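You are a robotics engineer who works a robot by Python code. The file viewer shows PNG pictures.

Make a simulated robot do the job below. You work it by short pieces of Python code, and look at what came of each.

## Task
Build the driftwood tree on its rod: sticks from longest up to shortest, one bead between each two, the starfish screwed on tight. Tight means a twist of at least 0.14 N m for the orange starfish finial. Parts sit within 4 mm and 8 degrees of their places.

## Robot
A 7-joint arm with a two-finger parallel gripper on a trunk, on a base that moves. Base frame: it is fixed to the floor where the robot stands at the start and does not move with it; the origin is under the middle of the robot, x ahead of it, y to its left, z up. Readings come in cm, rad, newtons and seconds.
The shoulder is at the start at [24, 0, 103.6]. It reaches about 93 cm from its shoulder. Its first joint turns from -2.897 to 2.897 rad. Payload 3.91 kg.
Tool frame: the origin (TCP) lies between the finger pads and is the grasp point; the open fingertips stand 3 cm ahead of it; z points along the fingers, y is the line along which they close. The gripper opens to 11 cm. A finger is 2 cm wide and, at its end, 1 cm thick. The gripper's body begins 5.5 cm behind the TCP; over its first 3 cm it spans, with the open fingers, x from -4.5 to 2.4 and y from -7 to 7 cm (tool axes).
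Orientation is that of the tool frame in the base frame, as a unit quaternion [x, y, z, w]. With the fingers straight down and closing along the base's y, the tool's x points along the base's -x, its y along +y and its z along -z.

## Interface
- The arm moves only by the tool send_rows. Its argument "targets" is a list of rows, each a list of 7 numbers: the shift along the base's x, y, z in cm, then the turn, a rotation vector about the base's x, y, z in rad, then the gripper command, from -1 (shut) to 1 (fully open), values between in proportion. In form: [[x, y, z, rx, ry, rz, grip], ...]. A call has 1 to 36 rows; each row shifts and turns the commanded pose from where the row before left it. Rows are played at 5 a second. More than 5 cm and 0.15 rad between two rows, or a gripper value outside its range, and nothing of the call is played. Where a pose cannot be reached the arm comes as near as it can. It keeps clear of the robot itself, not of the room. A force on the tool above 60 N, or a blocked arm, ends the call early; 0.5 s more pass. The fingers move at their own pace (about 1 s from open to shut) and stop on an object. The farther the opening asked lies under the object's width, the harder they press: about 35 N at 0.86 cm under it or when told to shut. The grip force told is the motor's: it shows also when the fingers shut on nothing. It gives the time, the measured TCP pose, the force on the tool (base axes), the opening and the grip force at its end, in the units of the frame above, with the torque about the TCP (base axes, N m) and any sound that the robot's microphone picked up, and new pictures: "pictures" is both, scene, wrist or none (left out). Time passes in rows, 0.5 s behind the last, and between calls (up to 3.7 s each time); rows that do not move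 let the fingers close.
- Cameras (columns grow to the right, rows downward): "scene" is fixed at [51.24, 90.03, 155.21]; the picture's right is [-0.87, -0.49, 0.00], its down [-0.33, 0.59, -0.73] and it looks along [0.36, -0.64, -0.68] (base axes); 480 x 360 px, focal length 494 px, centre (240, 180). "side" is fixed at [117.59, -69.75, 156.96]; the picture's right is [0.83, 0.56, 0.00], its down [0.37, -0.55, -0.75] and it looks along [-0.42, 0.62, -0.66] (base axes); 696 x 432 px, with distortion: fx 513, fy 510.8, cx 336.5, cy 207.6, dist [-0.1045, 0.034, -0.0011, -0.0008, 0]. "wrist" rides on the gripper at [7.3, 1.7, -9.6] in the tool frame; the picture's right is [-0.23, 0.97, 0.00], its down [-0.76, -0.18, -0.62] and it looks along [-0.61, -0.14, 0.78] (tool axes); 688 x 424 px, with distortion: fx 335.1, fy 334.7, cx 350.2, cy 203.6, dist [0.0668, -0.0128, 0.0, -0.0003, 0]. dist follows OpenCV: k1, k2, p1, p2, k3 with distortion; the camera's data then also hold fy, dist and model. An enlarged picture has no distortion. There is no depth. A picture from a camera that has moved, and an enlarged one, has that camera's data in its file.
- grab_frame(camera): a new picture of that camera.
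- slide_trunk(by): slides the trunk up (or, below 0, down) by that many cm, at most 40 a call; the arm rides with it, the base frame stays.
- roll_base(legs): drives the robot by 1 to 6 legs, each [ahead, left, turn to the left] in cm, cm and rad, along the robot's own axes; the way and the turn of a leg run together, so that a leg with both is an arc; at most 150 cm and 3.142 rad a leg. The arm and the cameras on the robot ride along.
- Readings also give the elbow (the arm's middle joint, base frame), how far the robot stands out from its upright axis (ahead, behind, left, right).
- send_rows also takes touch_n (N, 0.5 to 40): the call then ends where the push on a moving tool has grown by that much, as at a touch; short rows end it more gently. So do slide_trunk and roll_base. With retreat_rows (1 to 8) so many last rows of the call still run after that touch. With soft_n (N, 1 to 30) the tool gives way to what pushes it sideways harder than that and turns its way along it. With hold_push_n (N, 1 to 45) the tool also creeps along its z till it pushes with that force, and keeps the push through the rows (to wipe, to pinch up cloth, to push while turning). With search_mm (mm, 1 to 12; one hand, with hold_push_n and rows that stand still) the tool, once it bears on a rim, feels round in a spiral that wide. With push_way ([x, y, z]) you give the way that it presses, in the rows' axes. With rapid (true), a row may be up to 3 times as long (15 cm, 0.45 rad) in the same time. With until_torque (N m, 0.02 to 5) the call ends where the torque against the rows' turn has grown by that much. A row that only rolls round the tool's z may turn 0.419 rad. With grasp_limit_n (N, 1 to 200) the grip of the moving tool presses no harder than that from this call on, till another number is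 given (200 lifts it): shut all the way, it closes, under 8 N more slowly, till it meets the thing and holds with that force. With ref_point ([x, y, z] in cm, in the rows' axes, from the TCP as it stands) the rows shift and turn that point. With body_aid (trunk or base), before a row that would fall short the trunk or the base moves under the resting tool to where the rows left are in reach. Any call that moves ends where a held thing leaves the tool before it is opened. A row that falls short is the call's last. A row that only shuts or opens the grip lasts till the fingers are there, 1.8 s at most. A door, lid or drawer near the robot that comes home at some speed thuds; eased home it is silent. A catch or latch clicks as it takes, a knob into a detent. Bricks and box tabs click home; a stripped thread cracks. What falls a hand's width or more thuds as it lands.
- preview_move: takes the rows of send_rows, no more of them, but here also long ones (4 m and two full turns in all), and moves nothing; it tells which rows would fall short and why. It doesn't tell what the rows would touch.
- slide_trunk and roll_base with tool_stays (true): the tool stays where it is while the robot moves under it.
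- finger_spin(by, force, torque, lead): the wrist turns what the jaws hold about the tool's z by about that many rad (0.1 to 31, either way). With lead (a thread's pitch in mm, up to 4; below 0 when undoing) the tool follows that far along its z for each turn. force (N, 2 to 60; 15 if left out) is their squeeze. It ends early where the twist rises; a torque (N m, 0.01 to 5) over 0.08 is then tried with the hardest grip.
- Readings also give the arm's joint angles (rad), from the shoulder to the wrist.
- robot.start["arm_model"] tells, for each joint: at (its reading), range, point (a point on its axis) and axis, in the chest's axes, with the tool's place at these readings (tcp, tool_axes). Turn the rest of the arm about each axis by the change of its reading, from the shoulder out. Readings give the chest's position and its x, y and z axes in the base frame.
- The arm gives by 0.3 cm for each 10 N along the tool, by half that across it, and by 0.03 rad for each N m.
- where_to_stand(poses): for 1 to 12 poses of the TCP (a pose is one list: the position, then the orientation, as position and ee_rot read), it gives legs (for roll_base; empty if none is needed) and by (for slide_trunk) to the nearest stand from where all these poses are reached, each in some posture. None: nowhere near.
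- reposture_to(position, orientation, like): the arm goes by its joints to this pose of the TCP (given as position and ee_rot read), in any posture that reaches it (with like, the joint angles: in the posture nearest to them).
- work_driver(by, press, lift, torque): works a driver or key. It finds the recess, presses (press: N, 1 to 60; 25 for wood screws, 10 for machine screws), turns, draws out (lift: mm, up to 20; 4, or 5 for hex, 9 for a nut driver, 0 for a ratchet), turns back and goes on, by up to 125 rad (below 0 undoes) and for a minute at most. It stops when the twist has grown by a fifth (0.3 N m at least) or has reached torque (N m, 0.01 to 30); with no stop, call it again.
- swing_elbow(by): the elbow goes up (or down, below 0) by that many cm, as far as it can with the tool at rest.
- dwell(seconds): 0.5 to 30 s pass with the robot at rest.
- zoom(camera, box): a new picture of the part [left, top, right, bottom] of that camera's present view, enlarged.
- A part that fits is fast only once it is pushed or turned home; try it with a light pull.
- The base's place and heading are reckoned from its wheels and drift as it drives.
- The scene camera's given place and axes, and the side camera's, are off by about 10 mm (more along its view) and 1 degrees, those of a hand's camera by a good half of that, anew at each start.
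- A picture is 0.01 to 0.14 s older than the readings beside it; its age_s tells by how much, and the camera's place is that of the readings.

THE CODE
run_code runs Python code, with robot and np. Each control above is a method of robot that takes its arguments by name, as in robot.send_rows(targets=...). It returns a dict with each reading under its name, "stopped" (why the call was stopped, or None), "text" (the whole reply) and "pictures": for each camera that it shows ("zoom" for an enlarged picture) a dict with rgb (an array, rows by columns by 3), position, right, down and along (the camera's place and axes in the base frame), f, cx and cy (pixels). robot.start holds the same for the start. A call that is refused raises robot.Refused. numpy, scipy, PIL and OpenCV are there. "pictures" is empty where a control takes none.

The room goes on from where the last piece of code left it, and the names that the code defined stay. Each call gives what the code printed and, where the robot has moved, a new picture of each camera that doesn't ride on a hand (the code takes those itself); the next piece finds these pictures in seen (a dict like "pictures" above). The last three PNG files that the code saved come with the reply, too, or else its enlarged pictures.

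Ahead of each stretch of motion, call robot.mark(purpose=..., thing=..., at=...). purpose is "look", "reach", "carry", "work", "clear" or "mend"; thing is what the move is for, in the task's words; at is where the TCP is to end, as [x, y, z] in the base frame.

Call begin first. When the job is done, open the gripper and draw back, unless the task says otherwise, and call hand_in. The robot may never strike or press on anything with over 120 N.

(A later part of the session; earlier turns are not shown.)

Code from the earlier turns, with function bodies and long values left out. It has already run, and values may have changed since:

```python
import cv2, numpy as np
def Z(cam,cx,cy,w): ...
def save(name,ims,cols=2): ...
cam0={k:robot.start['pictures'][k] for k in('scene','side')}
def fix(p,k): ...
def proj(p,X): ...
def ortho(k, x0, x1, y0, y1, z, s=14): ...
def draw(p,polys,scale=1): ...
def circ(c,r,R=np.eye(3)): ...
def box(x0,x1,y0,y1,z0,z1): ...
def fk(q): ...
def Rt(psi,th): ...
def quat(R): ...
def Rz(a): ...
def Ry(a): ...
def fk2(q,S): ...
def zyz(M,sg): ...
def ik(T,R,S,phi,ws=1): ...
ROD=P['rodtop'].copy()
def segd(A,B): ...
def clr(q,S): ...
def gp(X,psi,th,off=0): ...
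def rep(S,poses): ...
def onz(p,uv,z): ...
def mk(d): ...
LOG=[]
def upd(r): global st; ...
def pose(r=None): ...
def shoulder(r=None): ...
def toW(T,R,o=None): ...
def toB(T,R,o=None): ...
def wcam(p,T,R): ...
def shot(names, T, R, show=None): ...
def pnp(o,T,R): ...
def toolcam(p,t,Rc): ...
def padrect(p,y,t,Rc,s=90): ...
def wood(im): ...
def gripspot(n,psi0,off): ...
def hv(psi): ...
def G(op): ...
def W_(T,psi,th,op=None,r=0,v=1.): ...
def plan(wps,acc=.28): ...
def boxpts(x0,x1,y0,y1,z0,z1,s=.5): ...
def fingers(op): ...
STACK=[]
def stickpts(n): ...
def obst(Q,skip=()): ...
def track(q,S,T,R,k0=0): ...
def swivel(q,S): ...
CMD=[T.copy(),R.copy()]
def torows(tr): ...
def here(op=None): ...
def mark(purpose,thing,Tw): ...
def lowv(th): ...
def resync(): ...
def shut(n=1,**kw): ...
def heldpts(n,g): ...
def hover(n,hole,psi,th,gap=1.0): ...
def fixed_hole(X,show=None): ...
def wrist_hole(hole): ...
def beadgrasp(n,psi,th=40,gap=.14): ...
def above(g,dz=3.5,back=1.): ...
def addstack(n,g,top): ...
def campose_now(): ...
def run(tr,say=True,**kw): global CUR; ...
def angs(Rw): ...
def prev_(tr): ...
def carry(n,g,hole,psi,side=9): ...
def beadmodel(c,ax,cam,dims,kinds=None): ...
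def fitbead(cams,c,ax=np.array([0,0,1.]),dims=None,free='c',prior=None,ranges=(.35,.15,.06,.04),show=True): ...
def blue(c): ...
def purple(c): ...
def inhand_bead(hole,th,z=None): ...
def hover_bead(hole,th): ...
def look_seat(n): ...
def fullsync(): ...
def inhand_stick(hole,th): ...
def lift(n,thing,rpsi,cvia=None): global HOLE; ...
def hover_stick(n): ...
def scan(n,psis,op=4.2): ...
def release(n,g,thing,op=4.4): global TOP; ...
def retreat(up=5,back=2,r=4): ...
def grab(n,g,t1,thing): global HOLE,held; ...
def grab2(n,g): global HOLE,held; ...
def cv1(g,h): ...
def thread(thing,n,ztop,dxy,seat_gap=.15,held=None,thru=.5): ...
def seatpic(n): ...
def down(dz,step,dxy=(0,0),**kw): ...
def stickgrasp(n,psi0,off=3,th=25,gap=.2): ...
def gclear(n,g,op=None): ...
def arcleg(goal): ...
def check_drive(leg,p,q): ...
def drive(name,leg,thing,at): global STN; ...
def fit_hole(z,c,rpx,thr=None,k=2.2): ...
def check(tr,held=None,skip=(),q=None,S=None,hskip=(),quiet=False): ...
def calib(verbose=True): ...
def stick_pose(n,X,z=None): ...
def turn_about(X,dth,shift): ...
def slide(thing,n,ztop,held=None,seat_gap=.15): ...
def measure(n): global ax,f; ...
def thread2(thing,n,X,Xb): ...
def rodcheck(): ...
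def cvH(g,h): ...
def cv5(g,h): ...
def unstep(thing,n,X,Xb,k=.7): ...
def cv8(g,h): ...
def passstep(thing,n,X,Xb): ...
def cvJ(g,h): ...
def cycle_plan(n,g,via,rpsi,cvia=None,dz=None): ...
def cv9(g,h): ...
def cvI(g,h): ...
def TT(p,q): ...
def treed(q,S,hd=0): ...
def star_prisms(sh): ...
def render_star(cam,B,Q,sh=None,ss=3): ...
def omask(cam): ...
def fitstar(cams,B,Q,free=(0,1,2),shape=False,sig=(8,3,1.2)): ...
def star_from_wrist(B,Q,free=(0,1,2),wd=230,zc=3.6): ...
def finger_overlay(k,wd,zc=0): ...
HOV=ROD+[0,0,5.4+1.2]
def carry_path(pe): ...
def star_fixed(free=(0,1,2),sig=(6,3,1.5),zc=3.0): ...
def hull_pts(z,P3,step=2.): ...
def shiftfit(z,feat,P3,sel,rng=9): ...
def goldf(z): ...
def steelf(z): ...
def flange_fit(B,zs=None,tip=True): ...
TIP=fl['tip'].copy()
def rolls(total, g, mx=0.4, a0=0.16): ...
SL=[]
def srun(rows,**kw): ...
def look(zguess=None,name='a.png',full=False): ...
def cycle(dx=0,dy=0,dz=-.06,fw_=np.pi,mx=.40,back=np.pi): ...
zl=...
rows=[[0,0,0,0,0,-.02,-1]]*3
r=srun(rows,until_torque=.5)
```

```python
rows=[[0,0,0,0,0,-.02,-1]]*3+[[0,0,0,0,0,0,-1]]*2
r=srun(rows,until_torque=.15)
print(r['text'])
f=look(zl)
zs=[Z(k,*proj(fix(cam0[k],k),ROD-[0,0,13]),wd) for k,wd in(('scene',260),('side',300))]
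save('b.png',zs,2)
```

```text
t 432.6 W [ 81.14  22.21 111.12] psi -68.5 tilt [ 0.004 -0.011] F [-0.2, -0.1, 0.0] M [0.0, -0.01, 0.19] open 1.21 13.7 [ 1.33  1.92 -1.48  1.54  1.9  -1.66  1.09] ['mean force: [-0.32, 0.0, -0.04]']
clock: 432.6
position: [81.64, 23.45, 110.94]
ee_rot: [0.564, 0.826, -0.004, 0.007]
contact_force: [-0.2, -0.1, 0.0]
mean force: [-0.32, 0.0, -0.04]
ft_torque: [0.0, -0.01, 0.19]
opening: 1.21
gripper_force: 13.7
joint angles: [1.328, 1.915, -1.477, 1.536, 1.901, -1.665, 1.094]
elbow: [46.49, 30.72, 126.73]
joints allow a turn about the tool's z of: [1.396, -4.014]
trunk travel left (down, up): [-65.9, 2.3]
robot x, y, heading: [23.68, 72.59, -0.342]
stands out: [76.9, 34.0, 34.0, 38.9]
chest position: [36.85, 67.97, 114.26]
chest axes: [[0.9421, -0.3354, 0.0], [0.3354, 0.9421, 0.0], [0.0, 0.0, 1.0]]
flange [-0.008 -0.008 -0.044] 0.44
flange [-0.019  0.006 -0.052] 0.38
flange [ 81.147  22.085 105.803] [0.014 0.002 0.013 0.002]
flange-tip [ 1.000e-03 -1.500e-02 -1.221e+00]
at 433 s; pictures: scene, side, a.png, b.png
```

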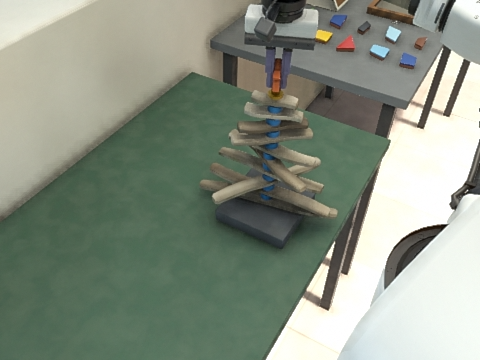

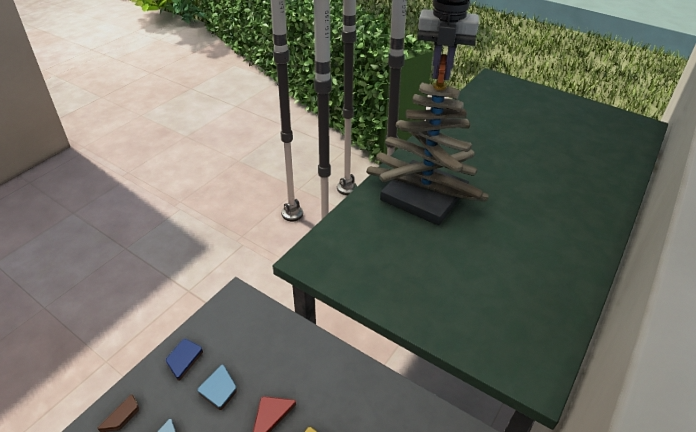

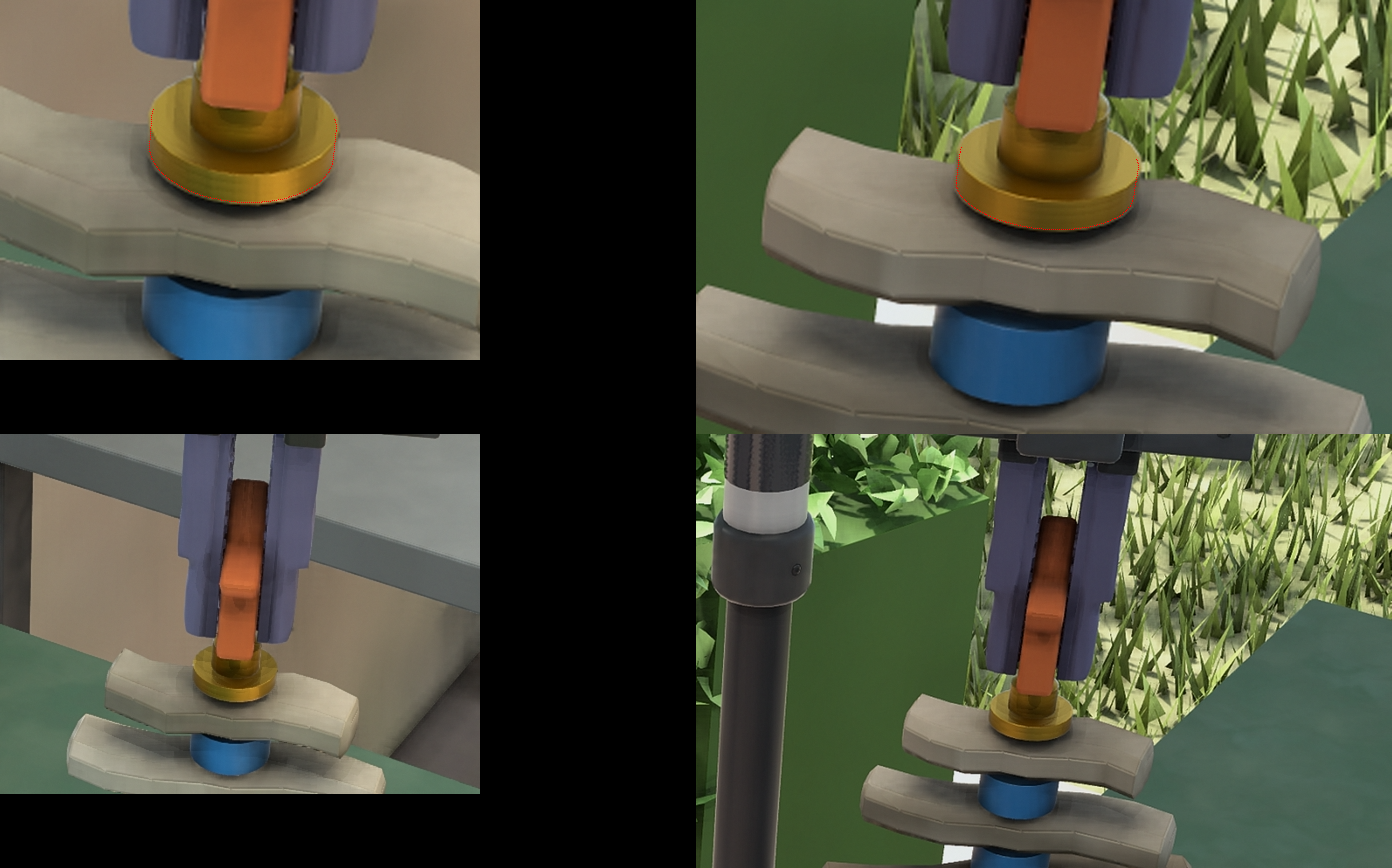

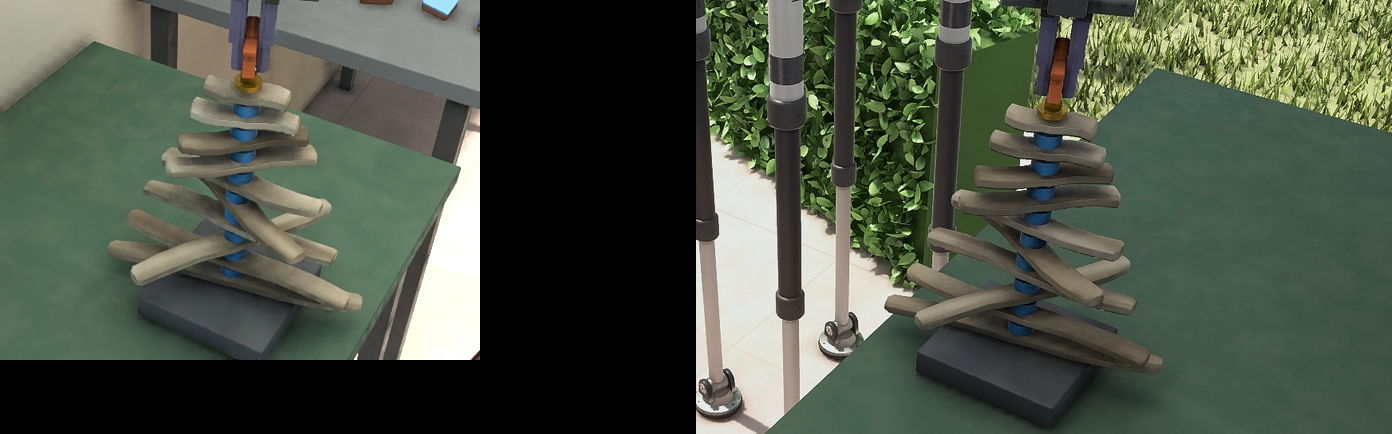

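```python
rows=[[0,0,0,0,0,-.028,-1]]*5+[[0,0,0,0,0,0,-1]]*2
r=srun(rows,until_torque=.15)
print(r['text'])
f=look(zl)
```

```text
t 434.1 W [ 81.27  22.17 111.06] psi -76.3 tilt [ 0.001 -0.012] F [0.0, -0.5, -0.2] M [-0.02, 0.04, 0.23] open 1.21 14.5 [ 1.33  1.92 -1.48  1.54  1.91 -1.66  1.23] ['mean force: [-0.2, -0.5, 0.06]']
clock: 434.1
position: [81.64, 23.45, 110.94]
ee_rot: [0.618, 0.786, -0.005, 0.007]
contact_force: [0.0, -0.5, -0.2]
mean force: [-0.2, -0.5, 0.06]
ft_torque: [-0.02, 0.04, 0.23]
opening: 1.21
gripper_force: 14.5
joint angles: [1.328, 1.922, -1.484, 1.536, 1.906, -1.66, 1.229]
elbow: [46.3, 30.66, 126.75]
joints allow a turn about the tool's z of: [1.222, -4.189]
trunk travel left (down, up): [-65.9, 2.3]
robot x, y, heading: [23.68, 72.59, -0.342]
stands out: [77.1, 34.0, 34.0, 38.8]
chest position: [36.85, 67.97, 114.26]
chest axes: [[0.9421, -0.3354, 0.0], [0.3354, 0.9421, 0.0], [0.0, 0.0, 1.0]]
flange [-0.007 -0.006 -0.043] 0.44
flange [-0.021  0.014 -0.058] 0.39
flange [ 81.149  22.08  105.797] [0.014 0.002 0.013 0.002]
flange-tip [ 0.003 -0.021 -1.226]
at 434 s; pictures: scene, side, a.png
```

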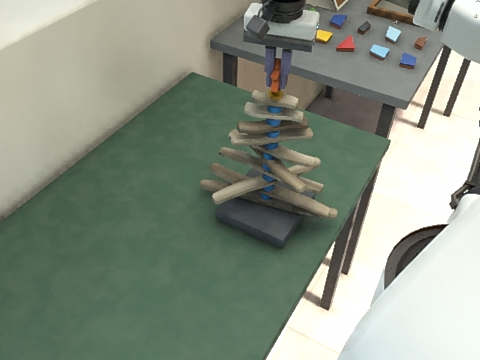

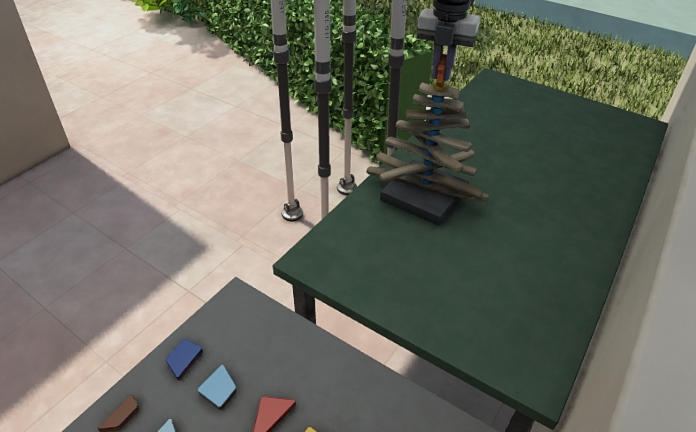

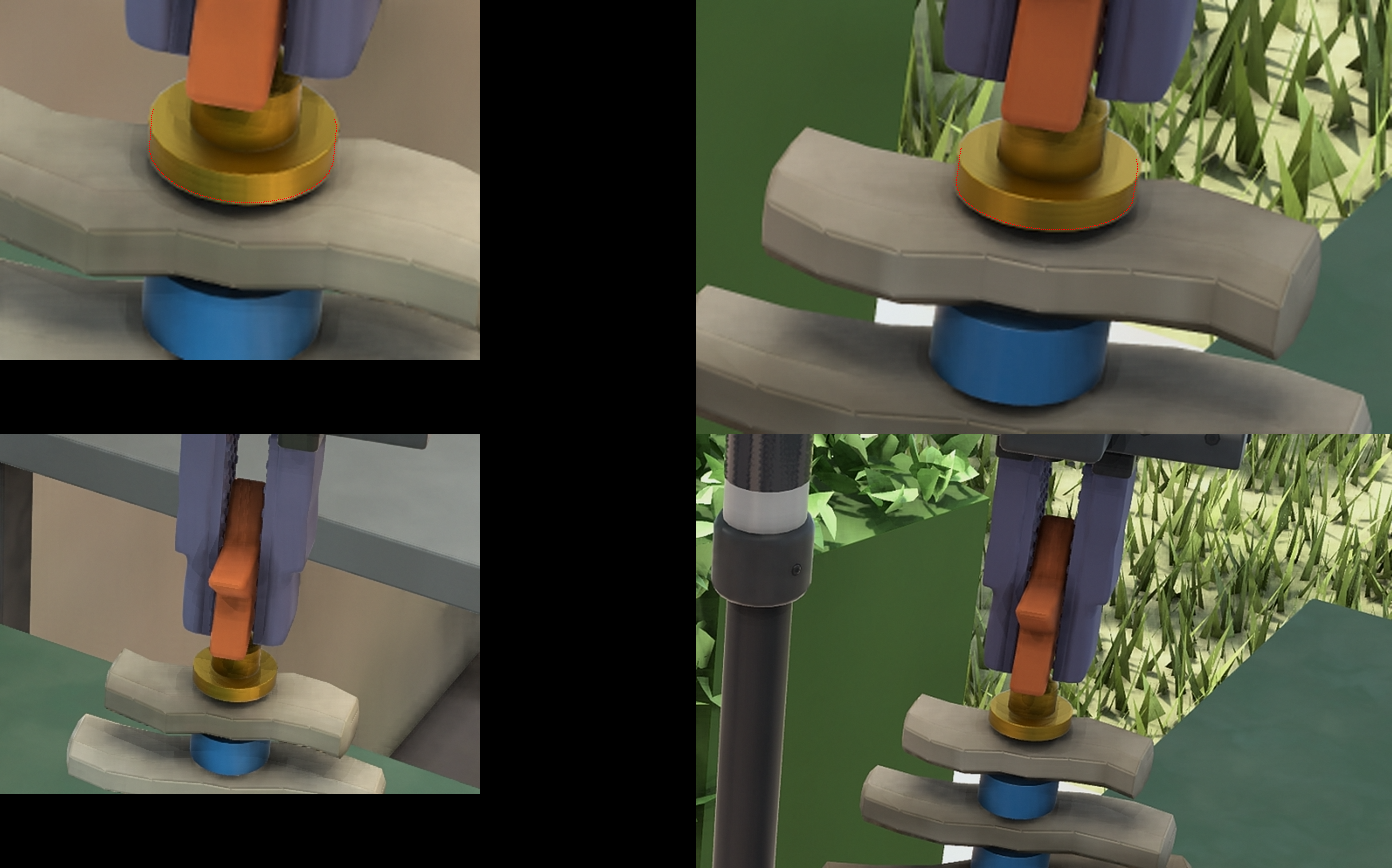

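```python
T0=np.array([81.2,22.1,111.0]);ps0=-76.3
CMD[:]=list(toB(T0,Rt(ps0,0)));CUR=W_(T0,ps0,0,0)
END=T0+[-6,16,10]
tr=[W_(T0,ps0,0,7.5)]+plan([W_(T0,ps0,0,11),W_(T0+[0,0,9],ps0,0,11,r=4,v=.7),W_(END,ps0,0,11)])
pv=prev_(tr);print(pv[:400]);_=check(tr,skip=('star',))
print([p['T'].round(1).tolist() for p in tr])
if pv.startswith('every row'):
    mark('clear','starfish',END)
    r=run(tr,grasp_limit_n=200);print(r['text'])
    f=flange_fit(np.r_[TIP[:2],105.8],tip=False);print('flange-tip',(f['B']-TIP).round(3))
    zs2=[fix(Z(k,*proj(fix(cam0[k],k),ROD+[0,0,2]),wd),k) for k,wd in(('scene',80),('side',100))]
    fs=fitstar(zs2,np.r_[TIP[:2],105.8],Rz(np.radians(ps0)),free=(0,1,2,3,4,5),sig=(5,2,1.2));print((fs['B']-TIP).round(2),'axis',fs['Q'][:,2].round(3),'heading',np.degrees(np.arctan2(fs['Q'][1,0],fs['Q'][0,0])).round(1))
    save('a.png',f['ims']+fs['ims'],2)
    zs=[Z(k,*proj(fix(cam0[k],k),ROD-[0,0,12.5]),wd) for k,wd in(('scene',270),('side',310))]
    save('b.png',[cv2.resize(zs[0]['rgb'],None,fx=1.45,fy=1.45,interpolation=cv2.INTER_CUBIC),zs[1]],2)
```

```text
every row is in reach
13 rows; {'on_sI': (2.27, 0), 'arm-rod': (15.6, 0)} 
  joint margin [1.36 0.1  1.08 0.65 0.67 0.22 1.43] d 47-59 swivel 78-79 end 78 q [ 1.5   2.06 -1.13  1.91  2.19 -1.77  1.57]
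[[81.2, 22.1, 111.0], [81.2, 22.1, 111.6], [81.2, 22.1, 113.4], [81.2, 22.1, 116.2], [81.0, 22.6, 118.4], [80.5, 23.9, 119.8], [79.6, 26.3, 120.3], [78.3, 29.7, 120.5], [77.2, 32.7, 120.7], [76.3, 35.1, 120.8], [75.7, 36.8, 120.9], [75.3, 37.8, 121.0], [75.2, 38.1, 121.0]]
t 437.9 W [ 75.12  38.32 121.01] cam-cmd [-0.08  0.22  0.01] [-0.01  -0.003 -0.01 ] F [-0.1, 0.5, -0.1] M [-0.03, -0.02, 0.0] open 11.01 0.0 swivel 85 [ 1.45  1.97 -1.08  1.92  2.12 -1.85  1.65] []
clock: 437.9
position: [75.56, 39.61, 121.14]
ee_rot: [0.621, 0.784, -0.004, 0.006]
contact_force: [-0.1, 0.5, -0.1]
ft_torque: [-0.03, -0.02, 0.0]
opening: 11.01
gripper_force: 0.0
joint angles: [1.449, 1.97, -1.08, 1.918, 2.119, -1.85, 1.649]
elbow: [42.61, 32.09, 130.13]
joints allow a turn about the tool's z of: [0.0, -4.712]
trunk travel left (down, up): [-65.9, 2.3]
robot x, y, heading: [23.67, 72.59, -0.342]
stands out: [66.6, 34.0, 34.0, 39.5]
chest position: [36.77, 67.98, 114.47]
chest axes: [[0.9421, -0.3354, 0.0], [0.3354, 0.9421, 0.0], [0.0, 0.0, 1.0]]
flange [-0.007 -0.01  -0.042] 0.45
flange [-0.02   0.007 -0.054] 0.39
flange [ 81.148  22.082 105.799] [0.014 0.002 0.014 0.002]
flange-tip [ 0.002 -0.018 -1.224]
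[-0.02 -0.   -1.23] axis [ 0.005 -0.001  1.   ] heading -76.9
at 438 s; pictures: scene, side, a.png, b.png
```

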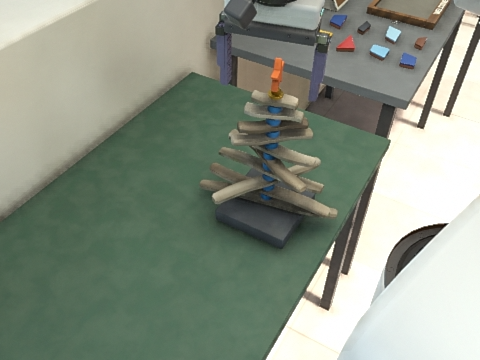

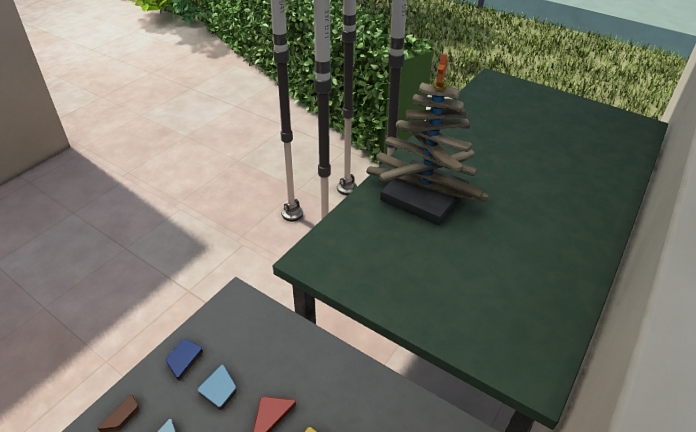

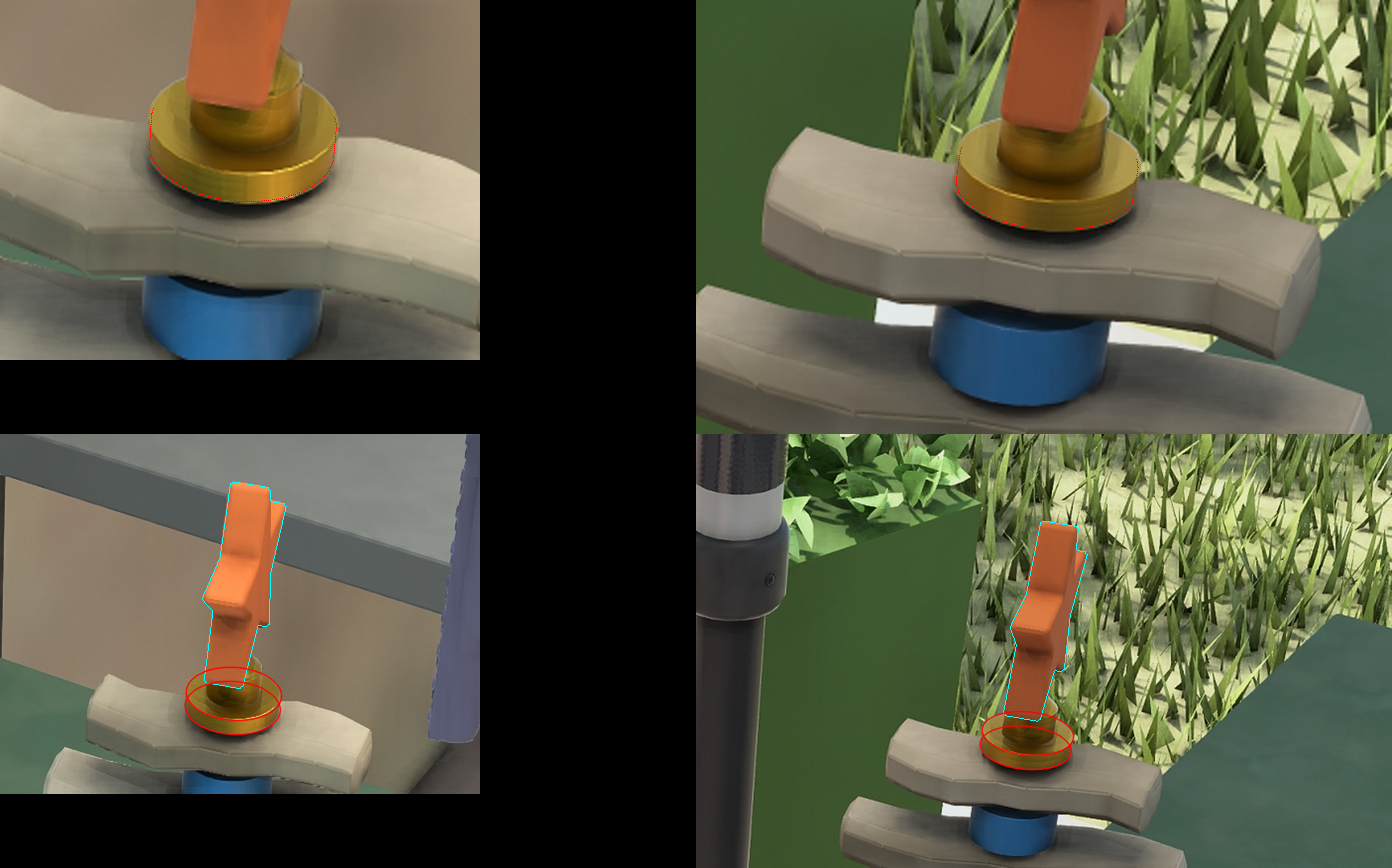

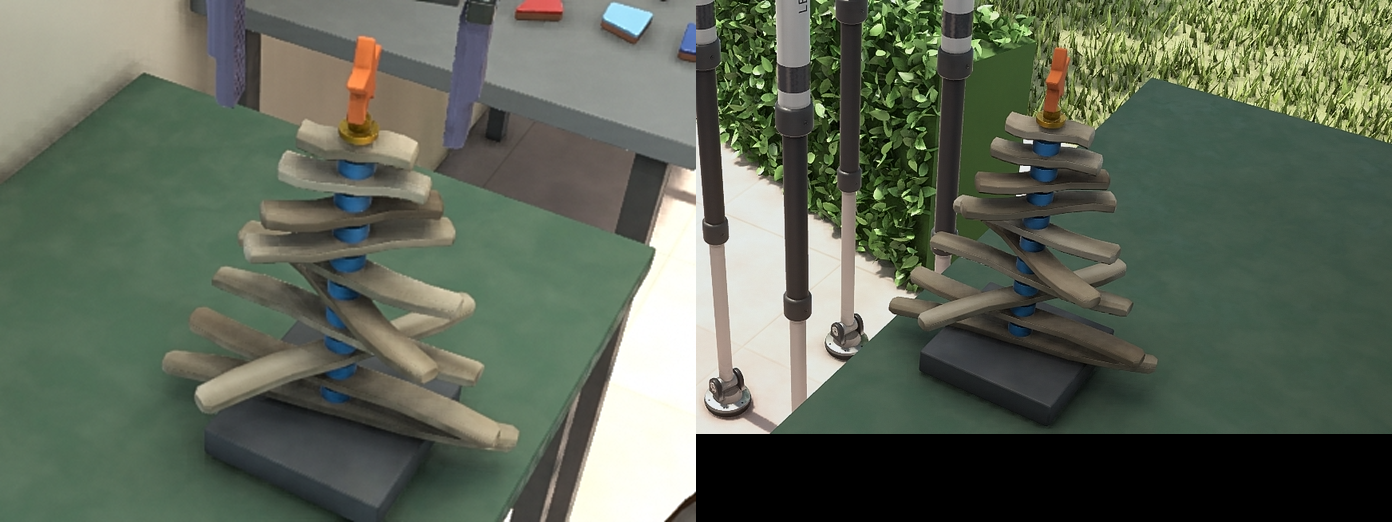

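```python
s0=robot.start['pictures'];print(list(s0))
n1=robot.grab_frame(camera='scene')['pictures']['scene'];n2=robot.grab_frame(camera='side')['pictures']['side']
save('a.png',[s0.get('scene',cam0['scene']),n1,s0.get('side',cam0['side']),n2],2)
zs=[Z('side',*proj(fix(cam0['side'],'side'),ROD-[0,0,dz]),130) for dz in(8,20)]+[Z('scene',*proj(fix(cam0['scene'],'scene'),ROD-[0,0,dz]),130) for dz in(8,20)]
save('b.png',zs,2)
print([(n,round(float(t),2)) for n,xy,t in STACK])
print([l['clock'] for l in LOG if any(s in l.get('text','') for s in('thud','crack','click','sound'))])
```

```text
['scene', 'wrist', 'side']
[('sA', 80.56), ('b2', 81.83), ('sE', 83.33), ('b7', 84.63), ('sC', 86.13), ('b6', 87.43), ('sF', 88.93), ('b4', 90.23), ('sD', 91.73), ('b1', 93.03), ('sB', 94.53), ('b3', 95.83), ('sH', 97.33), ('b5', 98.63), ('sG', 100.13), ('b8', 101.43), ('sJ', 102.93), ('b9', 104.23), ('sI', 105.73)]
[]
at 438 s; pictures: a.png, b.png
```

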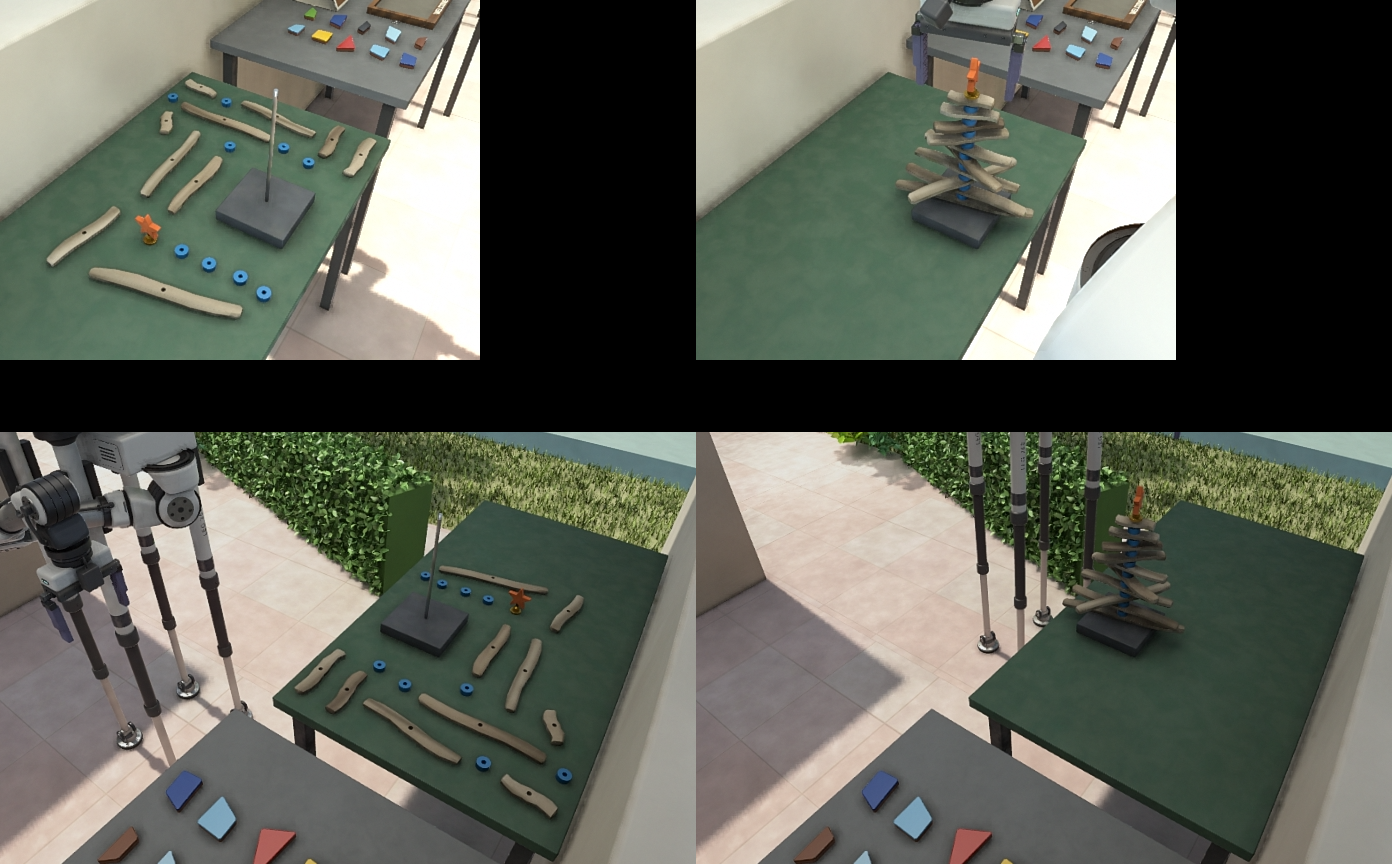

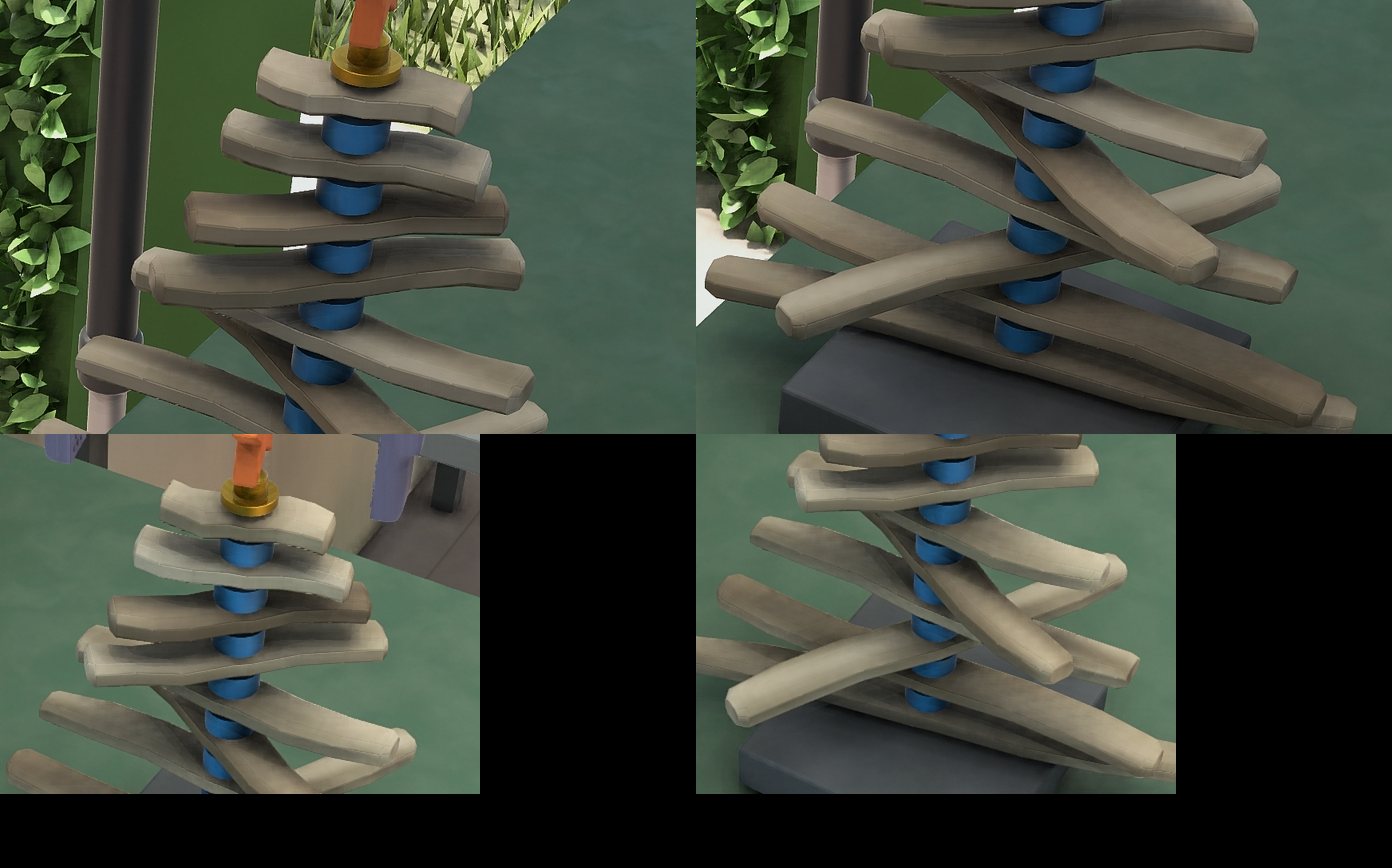

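Request:
hand_in()

```text
Handed in.
```

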